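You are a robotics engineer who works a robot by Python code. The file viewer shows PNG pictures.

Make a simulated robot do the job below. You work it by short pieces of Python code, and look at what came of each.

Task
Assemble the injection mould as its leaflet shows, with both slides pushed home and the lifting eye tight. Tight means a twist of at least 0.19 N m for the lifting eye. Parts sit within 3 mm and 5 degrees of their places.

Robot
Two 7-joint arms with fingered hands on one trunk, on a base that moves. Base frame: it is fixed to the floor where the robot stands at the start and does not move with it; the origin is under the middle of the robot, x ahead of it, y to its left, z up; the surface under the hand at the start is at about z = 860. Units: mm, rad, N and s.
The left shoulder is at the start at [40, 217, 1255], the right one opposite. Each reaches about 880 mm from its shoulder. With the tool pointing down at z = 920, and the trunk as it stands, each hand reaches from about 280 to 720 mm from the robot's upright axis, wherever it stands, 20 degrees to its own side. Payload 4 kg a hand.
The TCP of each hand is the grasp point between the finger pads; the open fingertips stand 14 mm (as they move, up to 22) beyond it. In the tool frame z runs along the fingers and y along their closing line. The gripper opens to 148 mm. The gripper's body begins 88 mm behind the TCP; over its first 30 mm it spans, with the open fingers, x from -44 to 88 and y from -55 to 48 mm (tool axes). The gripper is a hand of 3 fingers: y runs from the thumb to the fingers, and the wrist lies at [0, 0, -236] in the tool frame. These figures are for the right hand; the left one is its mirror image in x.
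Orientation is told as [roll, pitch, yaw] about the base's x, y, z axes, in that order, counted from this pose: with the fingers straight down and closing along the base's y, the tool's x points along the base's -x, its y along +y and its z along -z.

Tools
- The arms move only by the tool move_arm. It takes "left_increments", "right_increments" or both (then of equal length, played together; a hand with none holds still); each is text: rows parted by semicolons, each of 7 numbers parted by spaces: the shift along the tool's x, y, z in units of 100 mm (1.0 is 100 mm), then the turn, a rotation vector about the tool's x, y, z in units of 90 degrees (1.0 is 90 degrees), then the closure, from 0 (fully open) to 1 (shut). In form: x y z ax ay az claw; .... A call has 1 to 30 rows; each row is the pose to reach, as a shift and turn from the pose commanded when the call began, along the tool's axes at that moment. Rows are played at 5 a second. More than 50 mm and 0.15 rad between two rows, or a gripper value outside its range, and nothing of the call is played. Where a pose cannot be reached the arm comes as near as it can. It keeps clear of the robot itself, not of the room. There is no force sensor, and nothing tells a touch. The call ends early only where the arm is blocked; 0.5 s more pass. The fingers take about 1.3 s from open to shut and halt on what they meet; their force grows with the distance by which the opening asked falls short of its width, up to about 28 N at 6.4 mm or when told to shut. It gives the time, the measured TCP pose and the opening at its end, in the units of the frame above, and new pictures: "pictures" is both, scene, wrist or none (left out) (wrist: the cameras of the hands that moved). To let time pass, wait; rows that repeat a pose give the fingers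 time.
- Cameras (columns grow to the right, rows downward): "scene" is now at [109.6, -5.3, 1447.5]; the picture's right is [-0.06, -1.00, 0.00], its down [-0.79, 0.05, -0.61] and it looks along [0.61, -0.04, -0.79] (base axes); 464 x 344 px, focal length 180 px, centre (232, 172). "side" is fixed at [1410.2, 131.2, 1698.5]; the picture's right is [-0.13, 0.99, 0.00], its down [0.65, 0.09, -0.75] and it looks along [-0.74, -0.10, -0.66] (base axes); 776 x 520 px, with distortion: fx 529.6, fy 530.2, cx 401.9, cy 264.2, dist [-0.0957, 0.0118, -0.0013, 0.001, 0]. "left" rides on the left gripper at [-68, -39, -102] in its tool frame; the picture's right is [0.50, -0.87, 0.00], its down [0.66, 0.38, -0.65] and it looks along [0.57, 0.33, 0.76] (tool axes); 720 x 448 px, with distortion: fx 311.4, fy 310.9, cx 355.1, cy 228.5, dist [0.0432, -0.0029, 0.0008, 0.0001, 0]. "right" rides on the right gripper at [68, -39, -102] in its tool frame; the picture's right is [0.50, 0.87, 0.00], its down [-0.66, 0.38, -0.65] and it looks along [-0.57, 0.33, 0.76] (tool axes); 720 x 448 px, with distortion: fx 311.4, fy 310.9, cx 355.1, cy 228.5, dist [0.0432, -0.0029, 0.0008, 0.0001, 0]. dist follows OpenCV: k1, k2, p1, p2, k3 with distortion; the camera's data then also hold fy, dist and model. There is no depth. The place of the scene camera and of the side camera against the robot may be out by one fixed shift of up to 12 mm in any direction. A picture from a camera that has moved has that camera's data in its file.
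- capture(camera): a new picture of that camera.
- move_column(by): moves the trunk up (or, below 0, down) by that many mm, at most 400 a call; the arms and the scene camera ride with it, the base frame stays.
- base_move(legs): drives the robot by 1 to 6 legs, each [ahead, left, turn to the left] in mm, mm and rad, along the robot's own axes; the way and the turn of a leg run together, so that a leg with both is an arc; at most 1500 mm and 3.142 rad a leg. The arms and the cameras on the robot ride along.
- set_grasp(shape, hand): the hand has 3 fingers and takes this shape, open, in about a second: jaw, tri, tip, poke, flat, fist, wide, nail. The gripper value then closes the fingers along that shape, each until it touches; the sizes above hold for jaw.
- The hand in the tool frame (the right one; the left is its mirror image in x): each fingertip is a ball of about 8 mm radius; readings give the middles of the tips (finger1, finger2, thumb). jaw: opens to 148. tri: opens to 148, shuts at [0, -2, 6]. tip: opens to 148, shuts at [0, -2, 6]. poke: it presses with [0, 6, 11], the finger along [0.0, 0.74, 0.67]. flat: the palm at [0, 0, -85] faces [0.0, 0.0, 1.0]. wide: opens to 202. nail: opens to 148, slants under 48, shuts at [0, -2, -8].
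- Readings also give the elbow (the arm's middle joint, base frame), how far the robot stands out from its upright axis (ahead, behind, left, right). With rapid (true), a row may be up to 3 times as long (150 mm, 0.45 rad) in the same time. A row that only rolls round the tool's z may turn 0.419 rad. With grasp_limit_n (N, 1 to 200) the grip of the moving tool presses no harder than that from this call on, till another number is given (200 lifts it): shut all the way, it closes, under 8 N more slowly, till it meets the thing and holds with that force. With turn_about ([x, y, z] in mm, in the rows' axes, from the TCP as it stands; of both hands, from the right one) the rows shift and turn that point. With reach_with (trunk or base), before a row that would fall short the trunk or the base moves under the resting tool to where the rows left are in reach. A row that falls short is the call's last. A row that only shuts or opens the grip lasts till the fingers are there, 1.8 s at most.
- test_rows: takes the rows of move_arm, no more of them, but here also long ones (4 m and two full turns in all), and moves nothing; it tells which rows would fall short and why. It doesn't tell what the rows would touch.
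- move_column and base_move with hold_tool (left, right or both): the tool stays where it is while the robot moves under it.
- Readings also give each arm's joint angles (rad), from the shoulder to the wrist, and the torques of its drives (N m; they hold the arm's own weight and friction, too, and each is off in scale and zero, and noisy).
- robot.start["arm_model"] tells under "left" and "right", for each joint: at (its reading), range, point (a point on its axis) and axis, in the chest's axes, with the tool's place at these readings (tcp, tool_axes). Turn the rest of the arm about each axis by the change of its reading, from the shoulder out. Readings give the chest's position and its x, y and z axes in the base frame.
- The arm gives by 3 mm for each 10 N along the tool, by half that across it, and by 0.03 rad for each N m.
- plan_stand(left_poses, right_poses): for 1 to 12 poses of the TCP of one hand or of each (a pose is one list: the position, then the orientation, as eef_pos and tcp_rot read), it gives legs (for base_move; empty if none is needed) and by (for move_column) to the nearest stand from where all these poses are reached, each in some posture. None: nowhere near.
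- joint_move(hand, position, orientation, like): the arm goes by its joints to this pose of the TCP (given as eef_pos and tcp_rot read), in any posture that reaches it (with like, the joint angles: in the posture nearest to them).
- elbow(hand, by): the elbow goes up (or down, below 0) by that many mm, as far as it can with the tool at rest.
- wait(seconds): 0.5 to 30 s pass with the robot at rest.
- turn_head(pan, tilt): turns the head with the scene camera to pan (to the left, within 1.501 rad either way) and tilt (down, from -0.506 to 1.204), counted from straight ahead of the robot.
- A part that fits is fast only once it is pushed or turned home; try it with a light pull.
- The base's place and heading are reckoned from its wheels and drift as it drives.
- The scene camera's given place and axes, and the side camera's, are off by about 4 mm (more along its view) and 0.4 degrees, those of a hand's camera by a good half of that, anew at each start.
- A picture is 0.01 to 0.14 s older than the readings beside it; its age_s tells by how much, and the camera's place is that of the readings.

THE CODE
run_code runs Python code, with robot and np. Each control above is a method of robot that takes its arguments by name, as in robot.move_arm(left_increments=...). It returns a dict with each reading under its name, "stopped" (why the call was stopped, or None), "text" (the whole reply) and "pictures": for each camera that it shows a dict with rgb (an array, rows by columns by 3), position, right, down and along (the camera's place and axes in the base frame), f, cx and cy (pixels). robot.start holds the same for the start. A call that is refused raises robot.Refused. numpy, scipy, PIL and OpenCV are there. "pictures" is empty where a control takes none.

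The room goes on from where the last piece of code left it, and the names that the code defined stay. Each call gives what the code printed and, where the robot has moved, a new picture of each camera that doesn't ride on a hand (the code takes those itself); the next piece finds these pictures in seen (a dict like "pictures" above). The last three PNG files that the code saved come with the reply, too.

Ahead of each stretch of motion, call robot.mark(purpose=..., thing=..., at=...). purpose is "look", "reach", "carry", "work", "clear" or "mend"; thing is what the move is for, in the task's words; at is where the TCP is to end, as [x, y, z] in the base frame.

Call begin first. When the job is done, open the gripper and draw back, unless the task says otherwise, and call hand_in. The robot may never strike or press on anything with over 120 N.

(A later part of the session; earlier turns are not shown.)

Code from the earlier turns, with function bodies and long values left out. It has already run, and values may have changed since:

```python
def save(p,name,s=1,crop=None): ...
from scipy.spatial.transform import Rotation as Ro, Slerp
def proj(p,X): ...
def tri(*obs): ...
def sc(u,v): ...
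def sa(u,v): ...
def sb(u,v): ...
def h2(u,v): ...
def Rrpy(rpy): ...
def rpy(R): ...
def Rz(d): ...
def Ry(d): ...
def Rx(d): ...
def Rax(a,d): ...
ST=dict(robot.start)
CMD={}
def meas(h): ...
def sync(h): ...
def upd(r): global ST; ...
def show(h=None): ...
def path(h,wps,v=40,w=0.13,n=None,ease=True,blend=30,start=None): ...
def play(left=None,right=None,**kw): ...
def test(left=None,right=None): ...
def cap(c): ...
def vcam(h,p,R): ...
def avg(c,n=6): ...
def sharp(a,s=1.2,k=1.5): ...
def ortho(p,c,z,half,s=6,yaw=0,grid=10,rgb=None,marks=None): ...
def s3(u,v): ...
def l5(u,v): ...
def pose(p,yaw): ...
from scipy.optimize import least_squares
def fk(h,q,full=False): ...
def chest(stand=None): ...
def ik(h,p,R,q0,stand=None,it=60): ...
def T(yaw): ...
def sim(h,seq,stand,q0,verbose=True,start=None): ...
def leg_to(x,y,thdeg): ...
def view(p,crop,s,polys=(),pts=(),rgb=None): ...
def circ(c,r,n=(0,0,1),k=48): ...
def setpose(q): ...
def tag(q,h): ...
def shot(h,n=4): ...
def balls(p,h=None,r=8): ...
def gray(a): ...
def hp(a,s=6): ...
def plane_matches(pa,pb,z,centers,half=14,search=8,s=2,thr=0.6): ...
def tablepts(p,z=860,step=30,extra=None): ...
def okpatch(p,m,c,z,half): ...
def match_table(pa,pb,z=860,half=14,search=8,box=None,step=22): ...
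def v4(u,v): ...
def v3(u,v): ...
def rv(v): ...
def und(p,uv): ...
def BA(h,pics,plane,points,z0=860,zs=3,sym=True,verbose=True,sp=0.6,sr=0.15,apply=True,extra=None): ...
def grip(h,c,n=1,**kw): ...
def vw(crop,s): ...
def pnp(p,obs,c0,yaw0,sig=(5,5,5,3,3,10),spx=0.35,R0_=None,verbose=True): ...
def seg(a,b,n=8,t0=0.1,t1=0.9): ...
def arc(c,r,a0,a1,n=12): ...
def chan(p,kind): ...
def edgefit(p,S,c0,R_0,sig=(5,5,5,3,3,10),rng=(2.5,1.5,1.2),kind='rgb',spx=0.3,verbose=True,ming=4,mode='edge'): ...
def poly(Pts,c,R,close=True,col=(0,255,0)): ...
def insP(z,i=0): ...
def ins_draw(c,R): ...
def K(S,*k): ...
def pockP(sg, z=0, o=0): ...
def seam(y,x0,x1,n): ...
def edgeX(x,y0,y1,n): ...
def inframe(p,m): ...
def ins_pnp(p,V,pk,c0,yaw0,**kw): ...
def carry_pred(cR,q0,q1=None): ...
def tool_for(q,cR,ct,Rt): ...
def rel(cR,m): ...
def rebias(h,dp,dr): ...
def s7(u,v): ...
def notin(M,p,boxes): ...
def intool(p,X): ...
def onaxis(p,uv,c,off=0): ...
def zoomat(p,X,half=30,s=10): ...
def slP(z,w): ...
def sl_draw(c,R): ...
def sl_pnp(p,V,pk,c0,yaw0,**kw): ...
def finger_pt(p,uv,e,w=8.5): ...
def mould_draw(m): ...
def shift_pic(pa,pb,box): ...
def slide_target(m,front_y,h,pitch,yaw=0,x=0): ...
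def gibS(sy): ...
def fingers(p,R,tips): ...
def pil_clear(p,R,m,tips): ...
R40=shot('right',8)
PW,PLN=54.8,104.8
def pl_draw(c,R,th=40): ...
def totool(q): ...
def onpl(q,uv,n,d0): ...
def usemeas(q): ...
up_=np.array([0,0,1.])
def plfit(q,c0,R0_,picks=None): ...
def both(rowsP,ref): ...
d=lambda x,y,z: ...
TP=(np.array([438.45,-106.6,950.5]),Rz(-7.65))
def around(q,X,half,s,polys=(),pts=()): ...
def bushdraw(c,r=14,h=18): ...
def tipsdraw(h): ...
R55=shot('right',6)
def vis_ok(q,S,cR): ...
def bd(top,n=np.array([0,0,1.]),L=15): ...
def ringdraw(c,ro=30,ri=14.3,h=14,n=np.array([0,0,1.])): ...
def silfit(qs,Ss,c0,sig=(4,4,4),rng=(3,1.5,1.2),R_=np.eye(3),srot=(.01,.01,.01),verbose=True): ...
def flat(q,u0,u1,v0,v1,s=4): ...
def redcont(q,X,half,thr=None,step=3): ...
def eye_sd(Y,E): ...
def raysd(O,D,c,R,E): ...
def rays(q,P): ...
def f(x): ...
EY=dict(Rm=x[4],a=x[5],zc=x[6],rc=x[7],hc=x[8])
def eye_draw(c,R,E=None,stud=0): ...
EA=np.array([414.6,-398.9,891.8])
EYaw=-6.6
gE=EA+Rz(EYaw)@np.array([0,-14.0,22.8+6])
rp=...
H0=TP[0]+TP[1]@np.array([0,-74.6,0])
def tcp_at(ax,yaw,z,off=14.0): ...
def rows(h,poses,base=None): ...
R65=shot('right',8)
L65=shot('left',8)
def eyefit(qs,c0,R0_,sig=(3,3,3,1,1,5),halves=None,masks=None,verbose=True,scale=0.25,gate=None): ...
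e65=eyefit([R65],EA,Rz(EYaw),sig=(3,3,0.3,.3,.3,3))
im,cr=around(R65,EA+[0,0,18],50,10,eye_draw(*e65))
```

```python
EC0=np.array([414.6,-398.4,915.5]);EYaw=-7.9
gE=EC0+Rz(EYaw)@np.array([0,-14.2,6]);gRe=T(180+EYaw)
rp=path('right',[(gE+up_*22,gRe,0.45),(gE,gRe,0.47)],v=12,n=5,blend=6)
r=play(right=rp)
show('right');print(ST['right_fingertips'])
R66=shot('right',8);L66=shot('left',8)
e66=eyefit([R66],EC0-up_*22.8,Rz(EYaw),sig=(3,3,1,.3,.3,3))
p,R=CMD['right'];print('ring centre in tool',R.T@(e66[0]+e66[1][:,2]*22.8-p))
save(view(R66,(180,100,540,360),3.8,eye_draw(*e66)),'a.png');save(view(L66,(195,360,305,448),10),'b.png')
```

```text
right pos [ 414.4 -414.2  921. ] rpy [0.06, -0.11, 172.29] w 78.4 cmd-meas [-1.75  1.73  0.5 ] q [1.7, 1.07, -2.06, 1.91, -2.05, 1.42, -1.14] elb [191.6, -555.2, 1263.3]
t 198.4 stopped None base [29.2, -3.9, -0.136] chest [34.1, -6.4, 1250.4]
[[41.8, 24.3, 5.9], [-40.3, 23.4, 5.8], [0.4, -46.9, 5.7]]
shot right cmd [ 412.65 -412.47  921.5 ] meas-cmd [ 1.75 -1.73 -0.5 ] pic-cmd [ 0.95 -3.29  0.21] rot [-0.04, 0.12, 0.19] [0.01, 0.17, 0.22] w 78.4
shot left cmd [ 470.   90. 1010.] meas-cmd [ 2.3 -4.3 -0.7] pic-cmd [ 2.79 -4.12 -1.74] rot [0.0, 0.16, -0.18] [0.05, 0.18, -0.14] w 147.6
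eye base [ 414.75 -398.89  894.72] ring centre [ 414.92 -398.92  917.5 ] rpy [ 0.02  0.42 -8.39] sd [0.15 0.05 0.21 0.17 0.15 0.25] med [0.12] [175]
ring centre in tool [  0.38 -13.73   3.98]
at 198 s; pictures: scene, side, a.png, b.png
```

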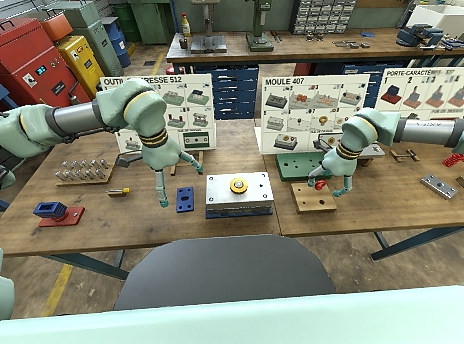

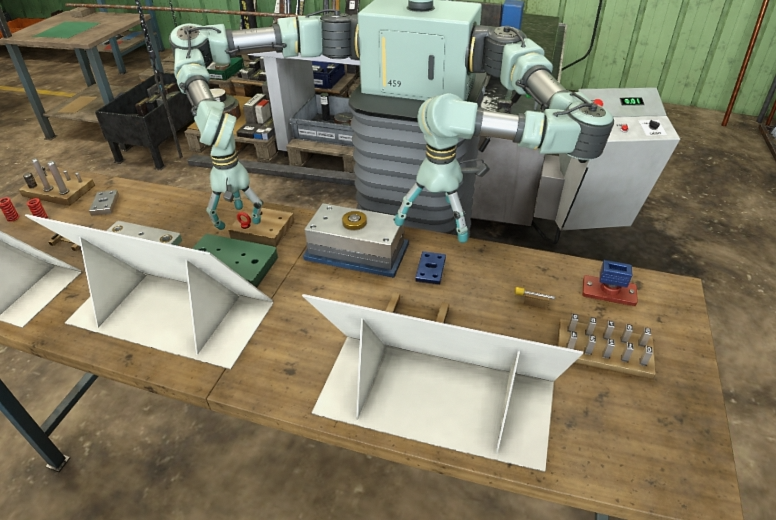

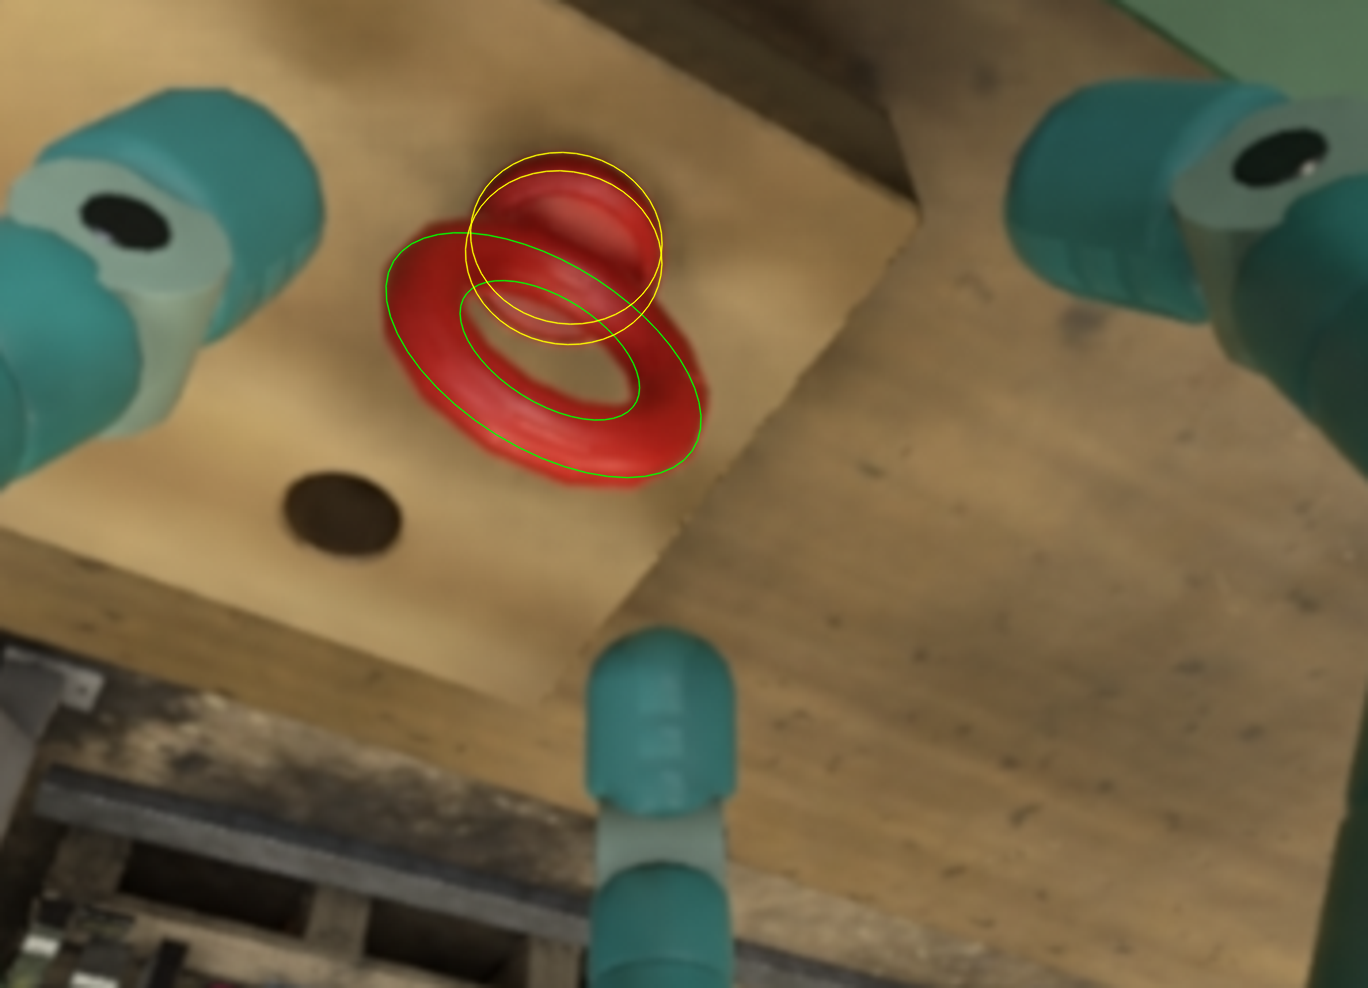

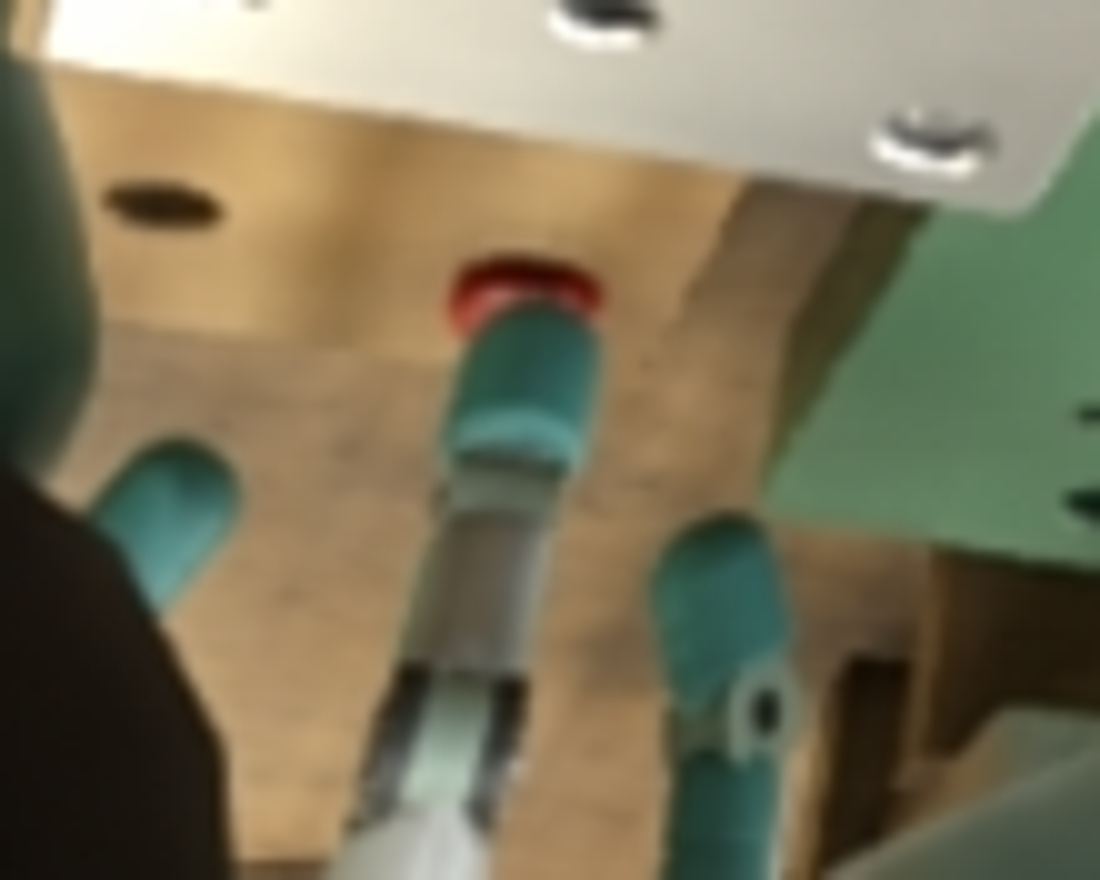

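```python
r=grip('right',1.0,2,grasp_limit_n=10)
show('right');print(ST['right_fingertips'],ST['right_joint torques'])
R67=shot('right',8);L67=shot('left',8)
e67=eyefit([R67],*e66,sig=(3,3,1,3,3,5),gate=3)
p,R=CMD['right'];print('ring centre in tool',R.T@(e67[0]+e67[1][:,2]*22.8-p))
save(view(R67,(180,100,540,360),3.8,eye_draw(*e66)),'a.png');save(view(L67,(195,360,305,448),10),'b.png')
```

```text
right pos [ 414.3 -414.1  921. ] rpy [0.06, -0.11, 172.29] w 31.0 cmd-meas [-1.65  1.63  0.5 ] q [1.7, 1.07, -2.06, 1.91, -2.05, 1.42, -1.14] elb [191.6, -555.2, 1263.3]
t 201.8 stopped None base [29.2, -3.9, -0.138] chest [34.0, -6.4, 1250.4]
[[12.1, 6.2, 4.7], [-7.2, 4.4, 6.2], [-0.1, -36.3, 6.6]] [10.05, -1.49, 4.78, 0.67, 0.05, -0.23, 0.0]
shot right cmd [ 412.65 -412.47  921.5 ] meas-cmd [ 1.65 -1.63 -0.5 ] pic-cmd [ 0.85 -3.23  0.22] rot [-0.04, 0.12, 0.19] [-0.01, 0.17, 0.23] w 31.0
shot left cmd [ 470.   90. 1010.] meas-cmd [ 2.2 -4.4 -0.6] pic-cmd [ 2.69 -4.22 -1.74] rot [0.0, 0.16, -0.18] [0.05, 0.18, -0.15] w 147.6
eye base [ 415.95 -400.24  895.21] ring centre [ 416.44 -400.37  917.99] rpy [ 0.27  1.25 -1.51] sd [0.18 0.07 0.26 0.25 0.16 0.29] med [0.1] [169]
ring centre in tool [  2.1  -12.51   3.49]
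at 202 s; pictures: scene, side, a.png, b.png
```

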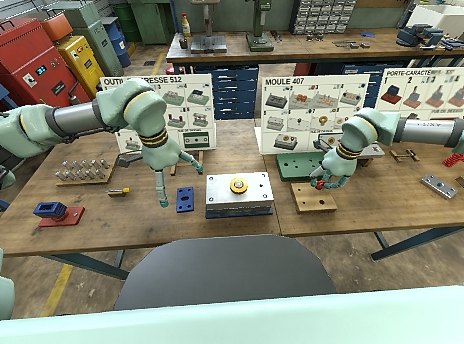

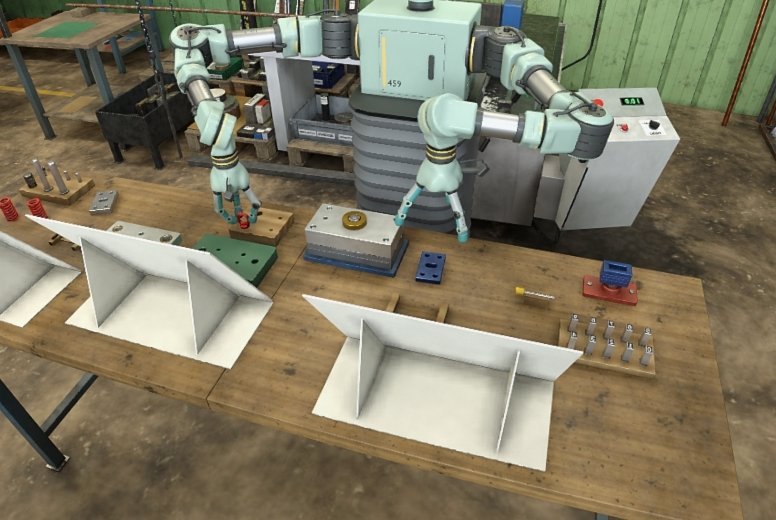

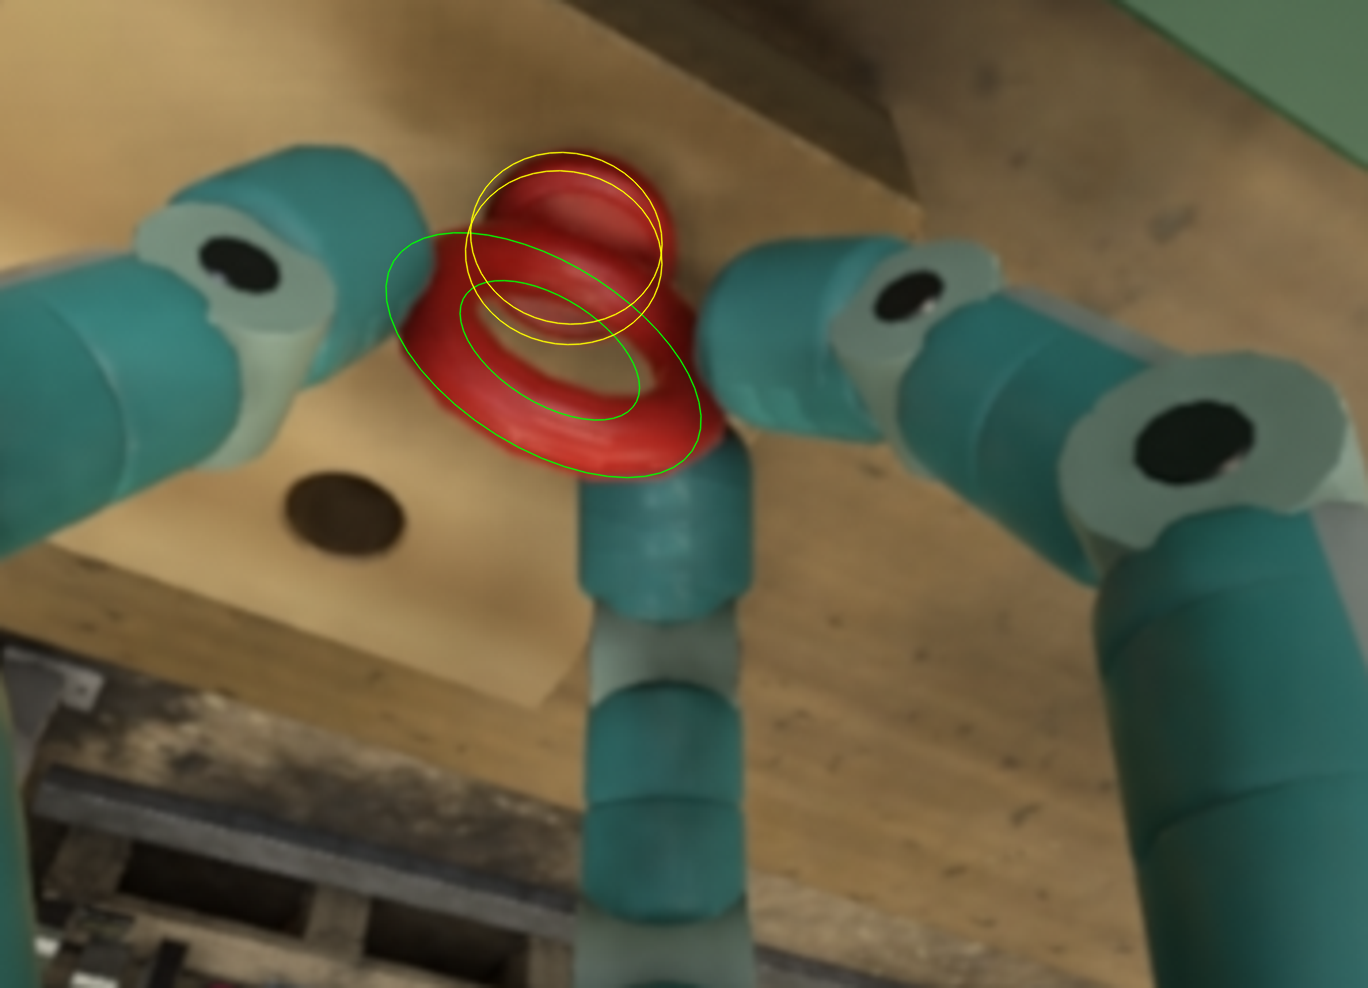

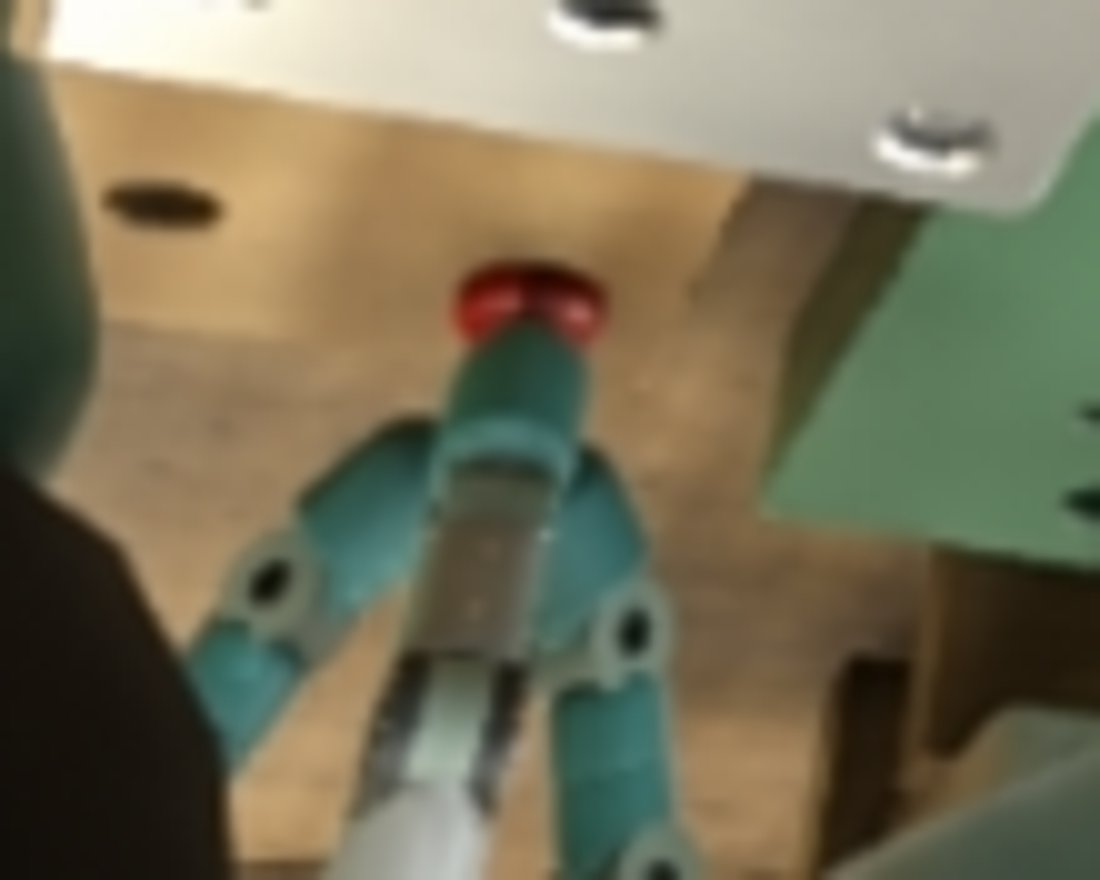

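```python
p,R=CMD['right']
robot.mark(purpose='carry',thing='lifting eye',at=[441,-176,990])
r=play(right=[(p+up_*z,R,1.0) for z in(2,6,11,17,23,27)])
show('right');print(ST['right_fingertips'],ST['right_joint torques'])
R68=shot('right',8);L68=shot('left',8)
e68=eyefit([R68],*carry_pred(e67,R67,R68),sig=(3,3,1,3,3,5),gate=3)
p,R=CMD['right'];print('ring centre in tool',R.T@(e68[0]+e68[1][:,2]*22.8-p))
save(view(R68,(180,60,540,360),3.8,eye_draw(*e68)),'a.png');save(view(L68,(195,360,305,448),10,eye_draw(*e68)),'b.png')
S68=avg('side',12);save(view(S68,(215,185,280,240),16),'c.png')
```

```text
right pos [ 413.7 -413.7  947.9] rpy [0.06, -0.11, 172.29] w 31.7 cmd-meas [-1.05  1.23  0.6 ] q [1.76, 1.08, -2.05, 1.93, -2.03, 1.48, -1.17] elb [187.4, -554.9, 1273.9]
t 203.5 stopped None base [29.2, -3.9, -0.136] chest [34.1, -6.4, 1250.4]
[[11.6, 5.5, 5.4], [-7.2, 4.4, 6.2], [0.5, -34.4, 5.6]] [10.55, -2.93, 5.45, 0.64, 0.13, -0.01, 0.04]
shot right cmd [ 412.65 -412.47  948.5 ] meas-cmd [ 1.05 -1.23 -0.6 ] pic-cmd [ 0.92 -3.15 -1.25] rot [-0.04, 0.12, 0.19] [0.05, 0.14, 0.25] w 31.7
shot left cmd [ 470.   90. 1010.] meas-cmd [ 2.3 -4.3 -0.7] pic-cmd [ 2.79 -4.12 -1.73] rot [0.0, 0.16, -0.18] [0.05, 0.18, -0.14] w 147.6
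eye base [ 415.4  -400.09  921.98] ring centre [ 416.07 -400.72  944.75] rpy [ 1.57  1.69 -0.34] sd [0.19 0.08 0.27 0.25 0.15 0.29] med [0.1] [167]
ring centre in tool [  1.77 -12.1    3.74]
at 203 s; pictures: scene, side, a.png, b.png, c.png
```

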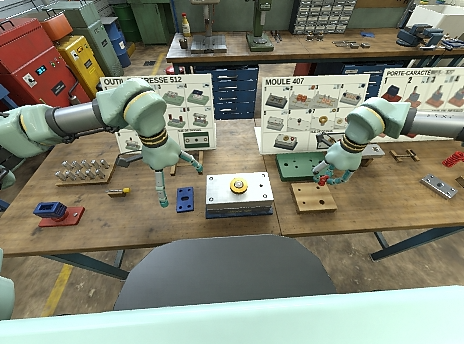

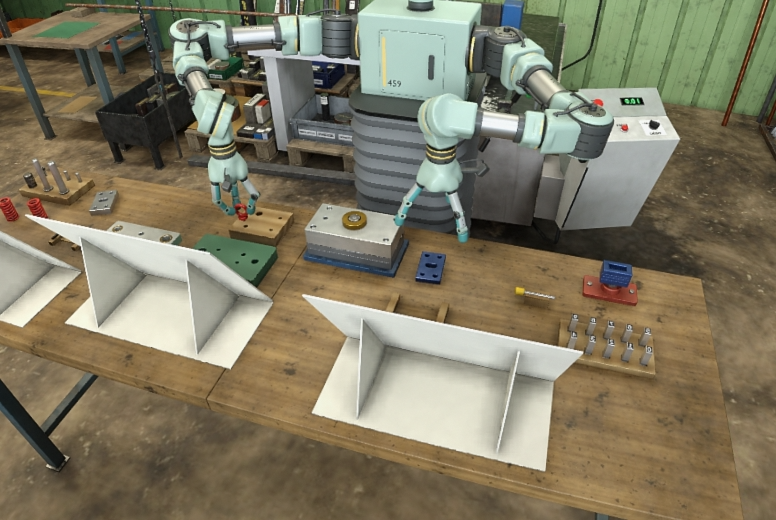

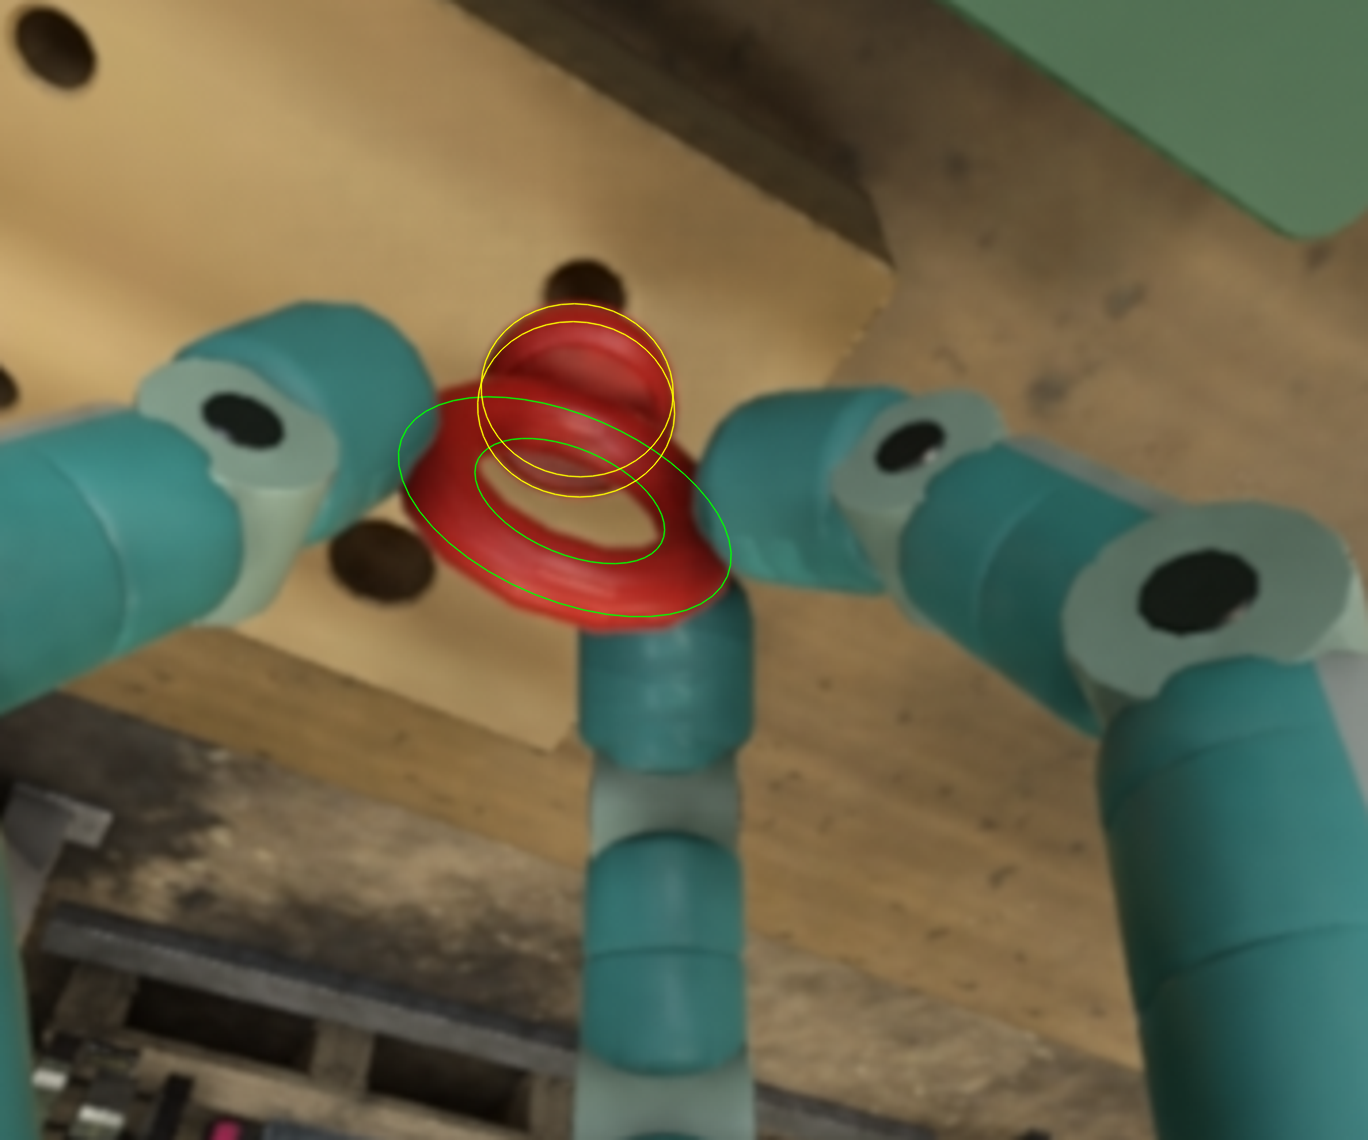

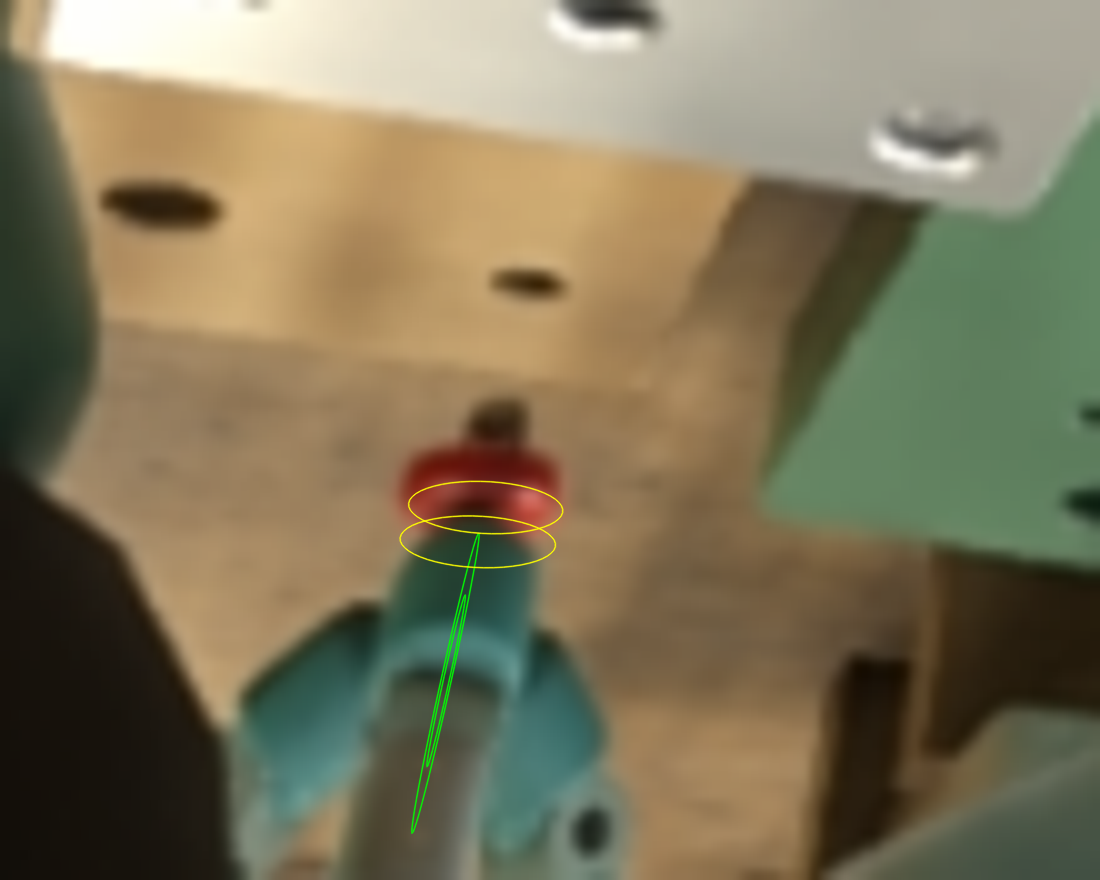

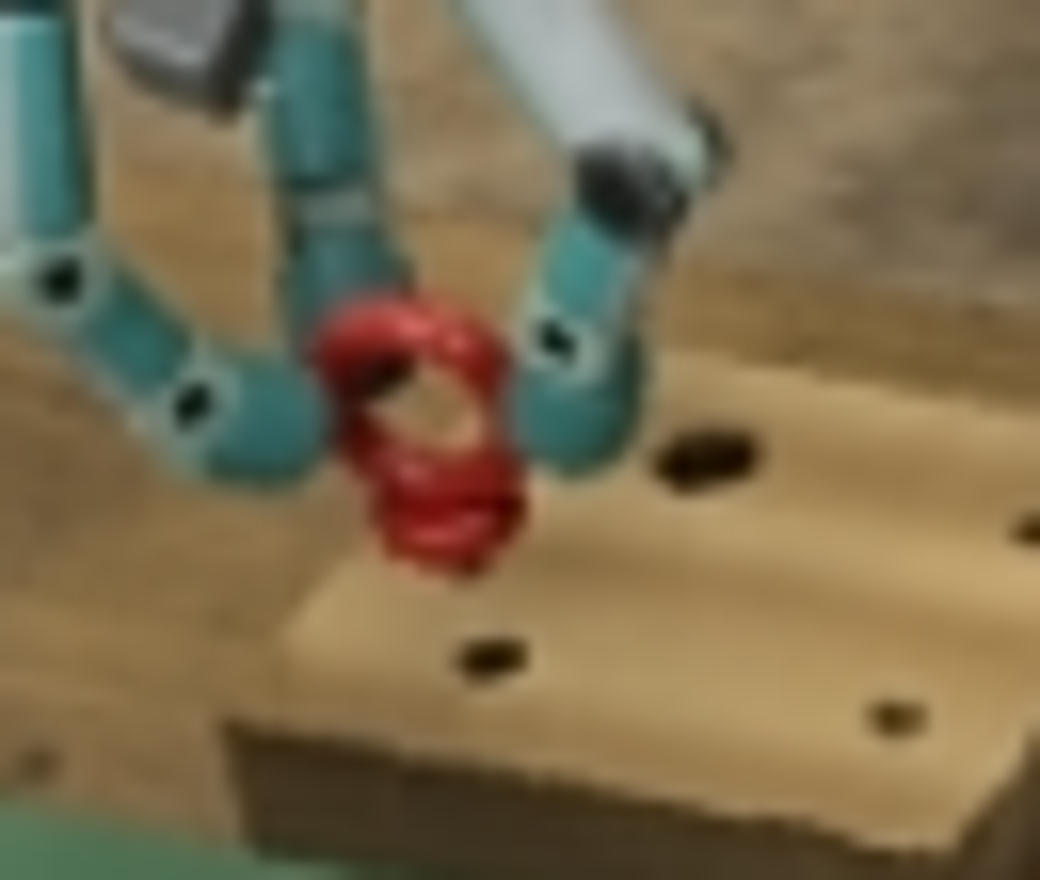

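```python
p,R=CMD['right']
eT=np.array([1.2,-11.8,0.])
def over(ax,yaw,z,off=eT): 
    Rr=T(yaw);q=np.array([ax[0],ax[1],z])-Rr@off;return q,Rr
H0=np.array([429.0,-181.0,950.5])
tg,tR=over(H0,288,1000)
rp=path('right',[(p+[0,12,40],T(190),1),(np.array([428,-280,1008.]),T(245),1),(tg+[-2,-14,5],T(281),1),(tg,tR,1)],v=26,w=0.14,blend=14)
print(len(rp),tg);print(np.array([x[0] for x in rp]))
r=play(right=rp)
show('right');print(ST['right_fingertips'],ST['right_joint torques'])
R69=shot('right',8);L69=shot('left',8)
ep=carry_pred(e68,R68,R69)
save(view(R69,(120,0,600,340),3,eye_draw(*ep)+pl_draw(*TP)),'a.png');save(view(L69,(205,335,305,425),12,eye_draw(*ep)),'b.png')
S69=avg('side',12);save(view(S69,(300,180,375,245),15),'c.png')
```

```text
17 [ 440.59 -178.49 1000.  ]
[[ 412.65 -410.68  954.46]
 [ 412.65 -406.84  967.24]
 [ 412.74 -401.21  983.64]
 [ 414.25 -387.9   990.53]
 [ 416.38 -371.2   993.24]
 [ 418.51 -354.5   995.94]
 [ 420.63 -337.8   998.64]
 [ 422.76 -321.1  1001.35]
 [ 424.89 -304.39 1004.05]
 [ 427.02 -287.68 1006.74]
 [ 429.21 -270.   1007.66]
 [ 431.45 -251.47 1007.02]
 [ 433.7  -232.94 1006.39]
 [ 435.94 -214.4  1005.75]
 [ 438.18 -196.   1004.91]
 [ 439.83 -183.83 1001.91]
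 [ 440.59 -178.49 1000.  ]]
right pos [ 443.  -178.7  999.7] rpy [0.17, -0.06, -72.02] w 31.7 cmd-meas [-2.41  0.21  0.3 ] q [1.86, 0.51, -2.01, 2.02, -1.87, 1.42, -2.56] elb [333.2, -419.7, 1335.9]
t 207.8 stopped None base [29.2, -3.9, -0.136] chest [34.7, -4.3, 1250.8]
[[11.6, 5.5, 5.4], [-7.2, 4.4, 6.2], [0.5, -34.4, 5.6]] [12.28, 0.3, 5.04, -0.06, 0.07, -0.14, -0.07]
shot right cmd [ 440.59 -178.49 1000.  ] meas-cmd [ 2.41 -0.21 -0.3 ] pic-cmd [ 2.53 -1.13  0.13] rot [-0.0, -0.18, -0.02] [0.17, -0.19, 0.09] w 31.7
shot left cmd [ 470.   90. 1010.] meas-cmd [ 1.3 -4.  -1.1] pic-cmd [ 2.06 -3.67 -0.91] rot [0.0, 0.16, -0.18] [-0.01, 0.08, -0.24] w 147.6
at 208 s; pictures: scene, side, a.png, b.png, c.png
```

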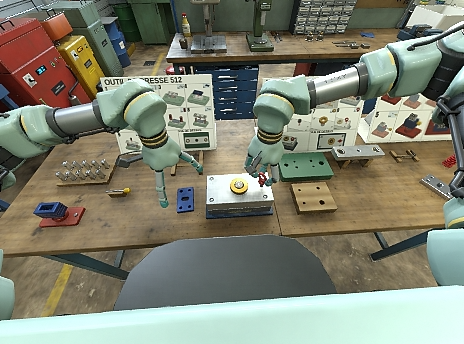

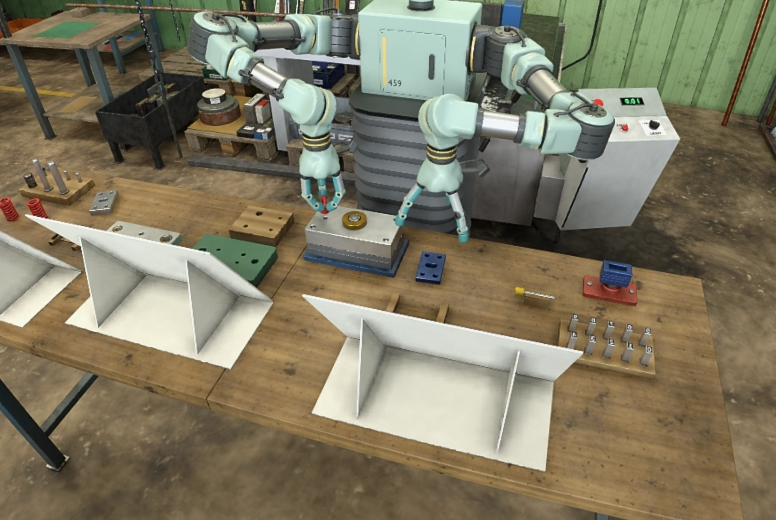

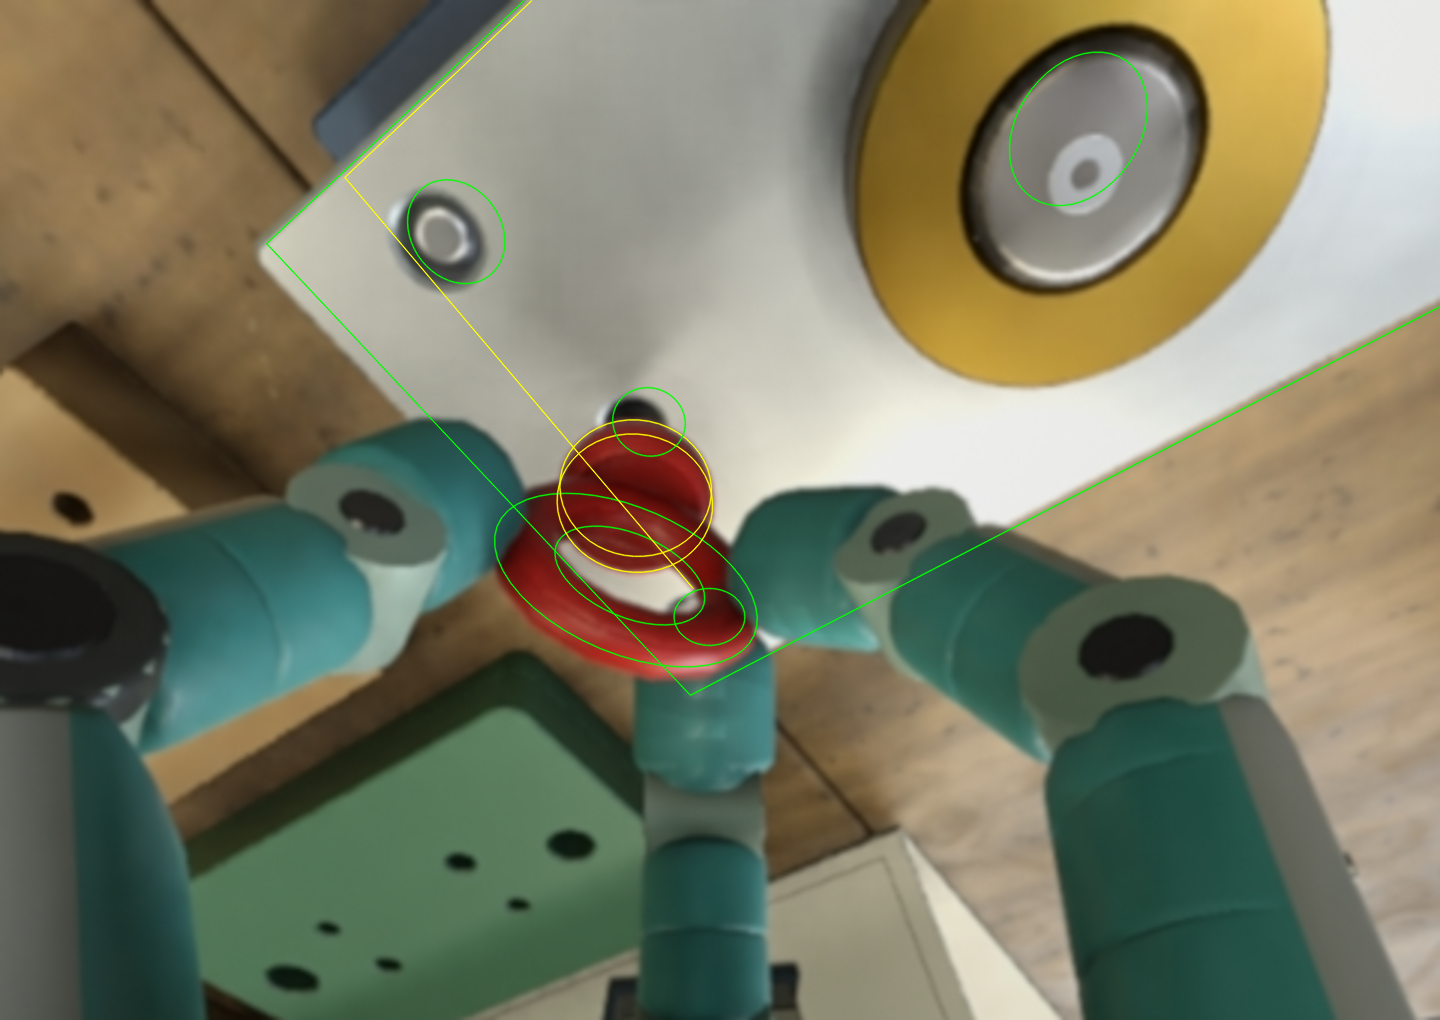

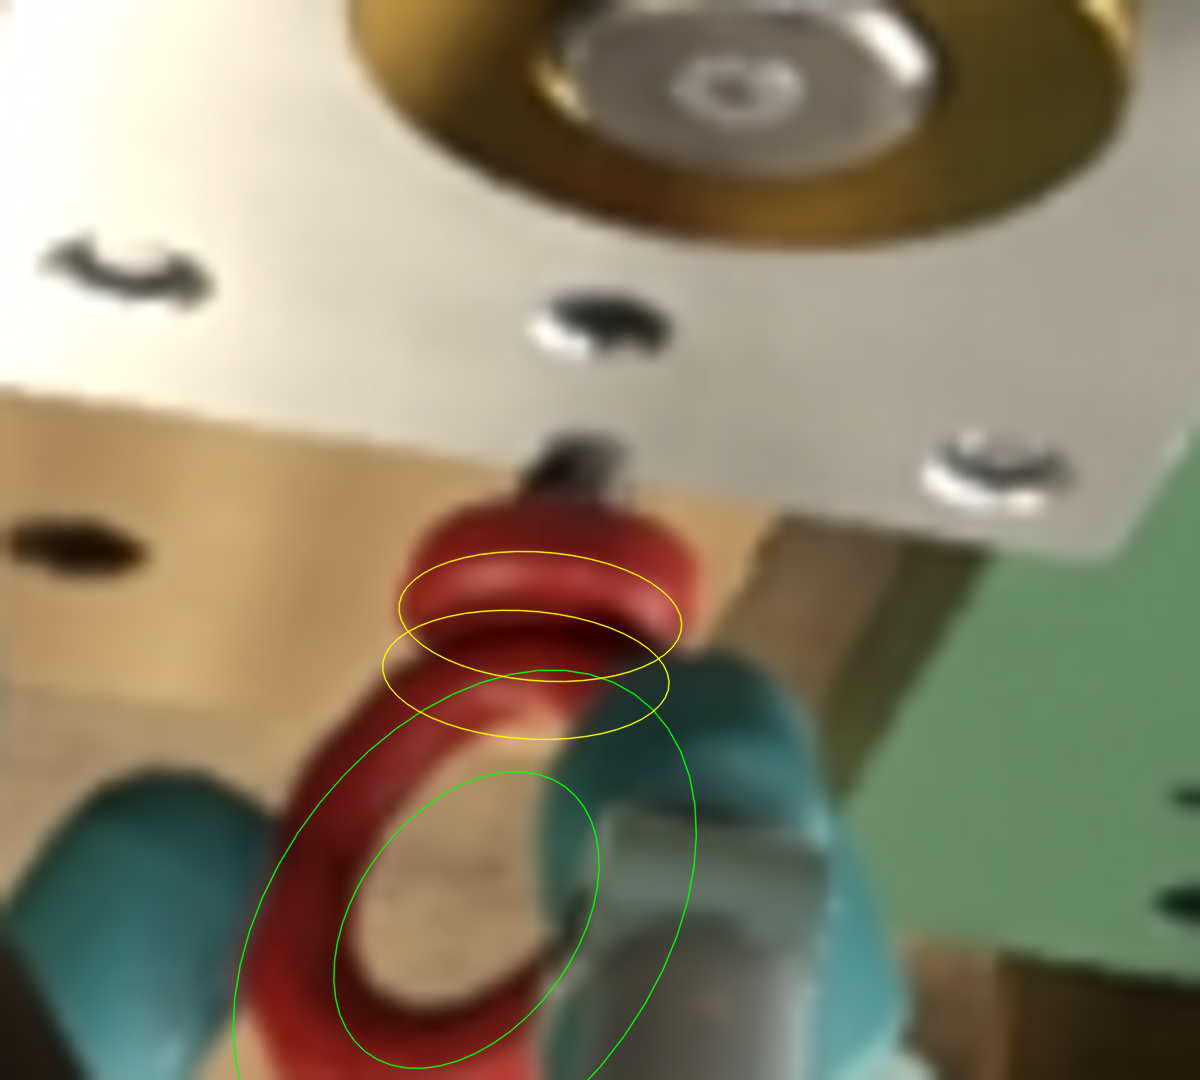

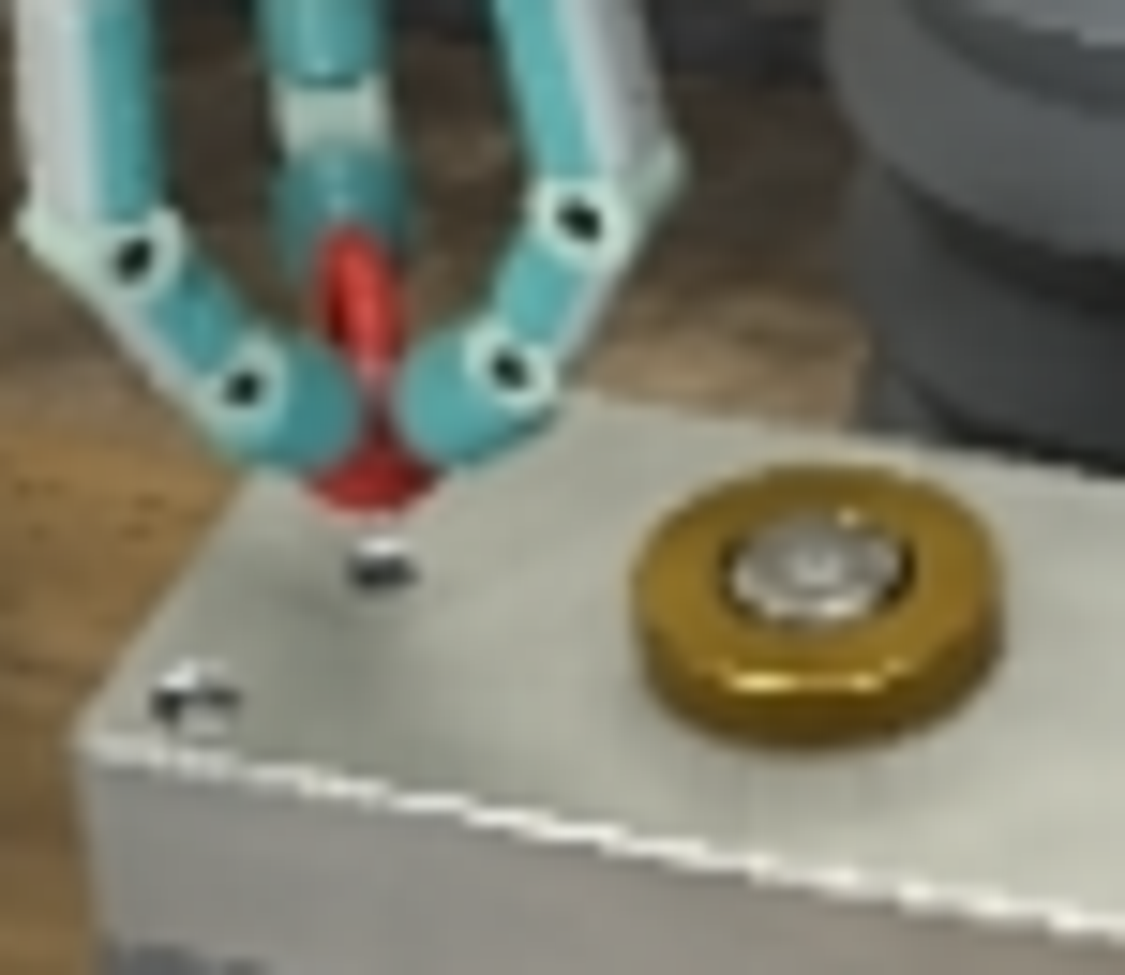

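```python
uR_=vw((120,0),3)
obs=[((-40,-80.3,0),uR_(438,238)),((0,0,16),uR_(1085,175)),((-PW,-PLN,0),uR_(256,254)),((0,-74.6,0),uR_(636,431))]
t0=pnp(R69,obs,TP[0],-7.65,sig=(3,3,2,.3,.3,.5),spx=0.6)
SR3=seg((-PW-.2,-100,0),(-PW-.2,-45,0),6)+seg((-50,-PLN-.2,0),(-18,-PLN-.2,0),5)+seg((PW+.2,-20,0),(PW+.2,60,0),10)+arc((-40,-80.3,0),7.1,0,340,12)+arc((0,0,13),29.3,-60,60,6)+arc((0,0,13),29.3,-130,-70,4)
tR69=edgefit(R69,vis_ok(R69,SR3,t0),*t0,sig=(3,3,2,.3,.3,.5),rng=(2,1.5,1.2));print(np.round(edgefit.e,1))
SL3=seg((-PW,PLN,0),(PW,PLN,0),8)+seg((-PW-.2,-90,0),(-PW-.2,95,0),12)+seg((PW+.2,50,0),(PW+.2,100,0),5)+seg((PW+.2,-95,0),(PW+.2,-10,0),6)+arc((40,89.6,0),7.1,0,340,10)+arc((-40,89.6,0),7.1,0,340,10)+arc((0,0,0.5),29.3,30,150,8)+arc((0,0,13),29.3,210,330,8)+seg((-50,-PLN,0),(-20,-PLN,0),4)+seg((20,-PLN,0),(50,-PLN,0),4)
tL69=edgefit(L69,SL3,*TP,sig=(2,2,2,.2,.2,.4),rng=(2.5,1.5,1.2))
QL=inframe(L69,tL69);QR=inframe(R69,tR69)
c0=tR69[1].T@(ep[0]-tR69[0])-[0,0,3];R0e=tR69[1].T@ep[1]
e69=eyefit([QR,QL],c0,R0e,sig=(3,3,3,3,3,5),gate=4)
e69=eyefit([QR,QL],*e69,sig=(3,3,3,3,3,5),gate=1.2)
hole=[(circ((0,-74.6,0),6.2),(255,0,255)),(circ((0,-74.6,-1.5),4.6),(255,0,255))]
save(view(QR,(270,110,390,240),9,eye_draw(*e69)+hole),'a.png');save(view(QL,(220,350,290,430),14,eye_draw(*e69,stud=9.5)+hole),'b.png')
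```

```text
pnp c [ 437.96 -109.78  949.7 ] rpy [0.13, -0.07, -7.73] sd [0.23 0.16 0.56 0.28 0.28 0.16] res [1.2, 1.6, 0.2, -0.3, -0.6, -0.6, -0.9, -0.7]
fit c [437.4, -109.85, 950.1] rpy [0.18, 0.72, -7.67] sd [0.14, 0.07, 0.18, 0.18, 0.16, 0.11] n 35 / 42 rms 0.36
[ nan  nan  0.2  0.3  0.2  0.5  0.5  0.6  0.1  nan -0.1  0.  -0.  -0.   0.2  0.3 -0.   0.2  0.3  0.5 -0.2 -0.1  0.3  0.5  0.6  nan  nan  nan  nan  0.1  0.
 -0.1 -0.4 -0.6 -0.5 -0.6 -0.4 -0.   0.7 -0.6  0.4 -0.1]
fit c [436.99, -108.54, 948.47] rpy [-0.02, -0.17, -7.47] sd [0.06, 0.25, 0.16, 0.06, 0.1, 0.06] n 62 / 75 rms 0.27
eye base [  1.4  -73.43  20.91] ring centre [  1.46 -72.77  43.69] rpy [  1.05   1.32 122.97] sd [0.07 0.08 0.09 0.18 0.23 0.35] med [0.17, 0.43] [182, 164]
eye base [  1.39 -73.41  20.97] ring centre [  1.46 -72.72  43.75] rpy [  1.1    1.34 123.06] sd [0.07 0.08 0.09 0.18 0.23 0.36] med [0.12, 0.29] [153, 135]
at 208 s; pictures: a.png, b.png
```

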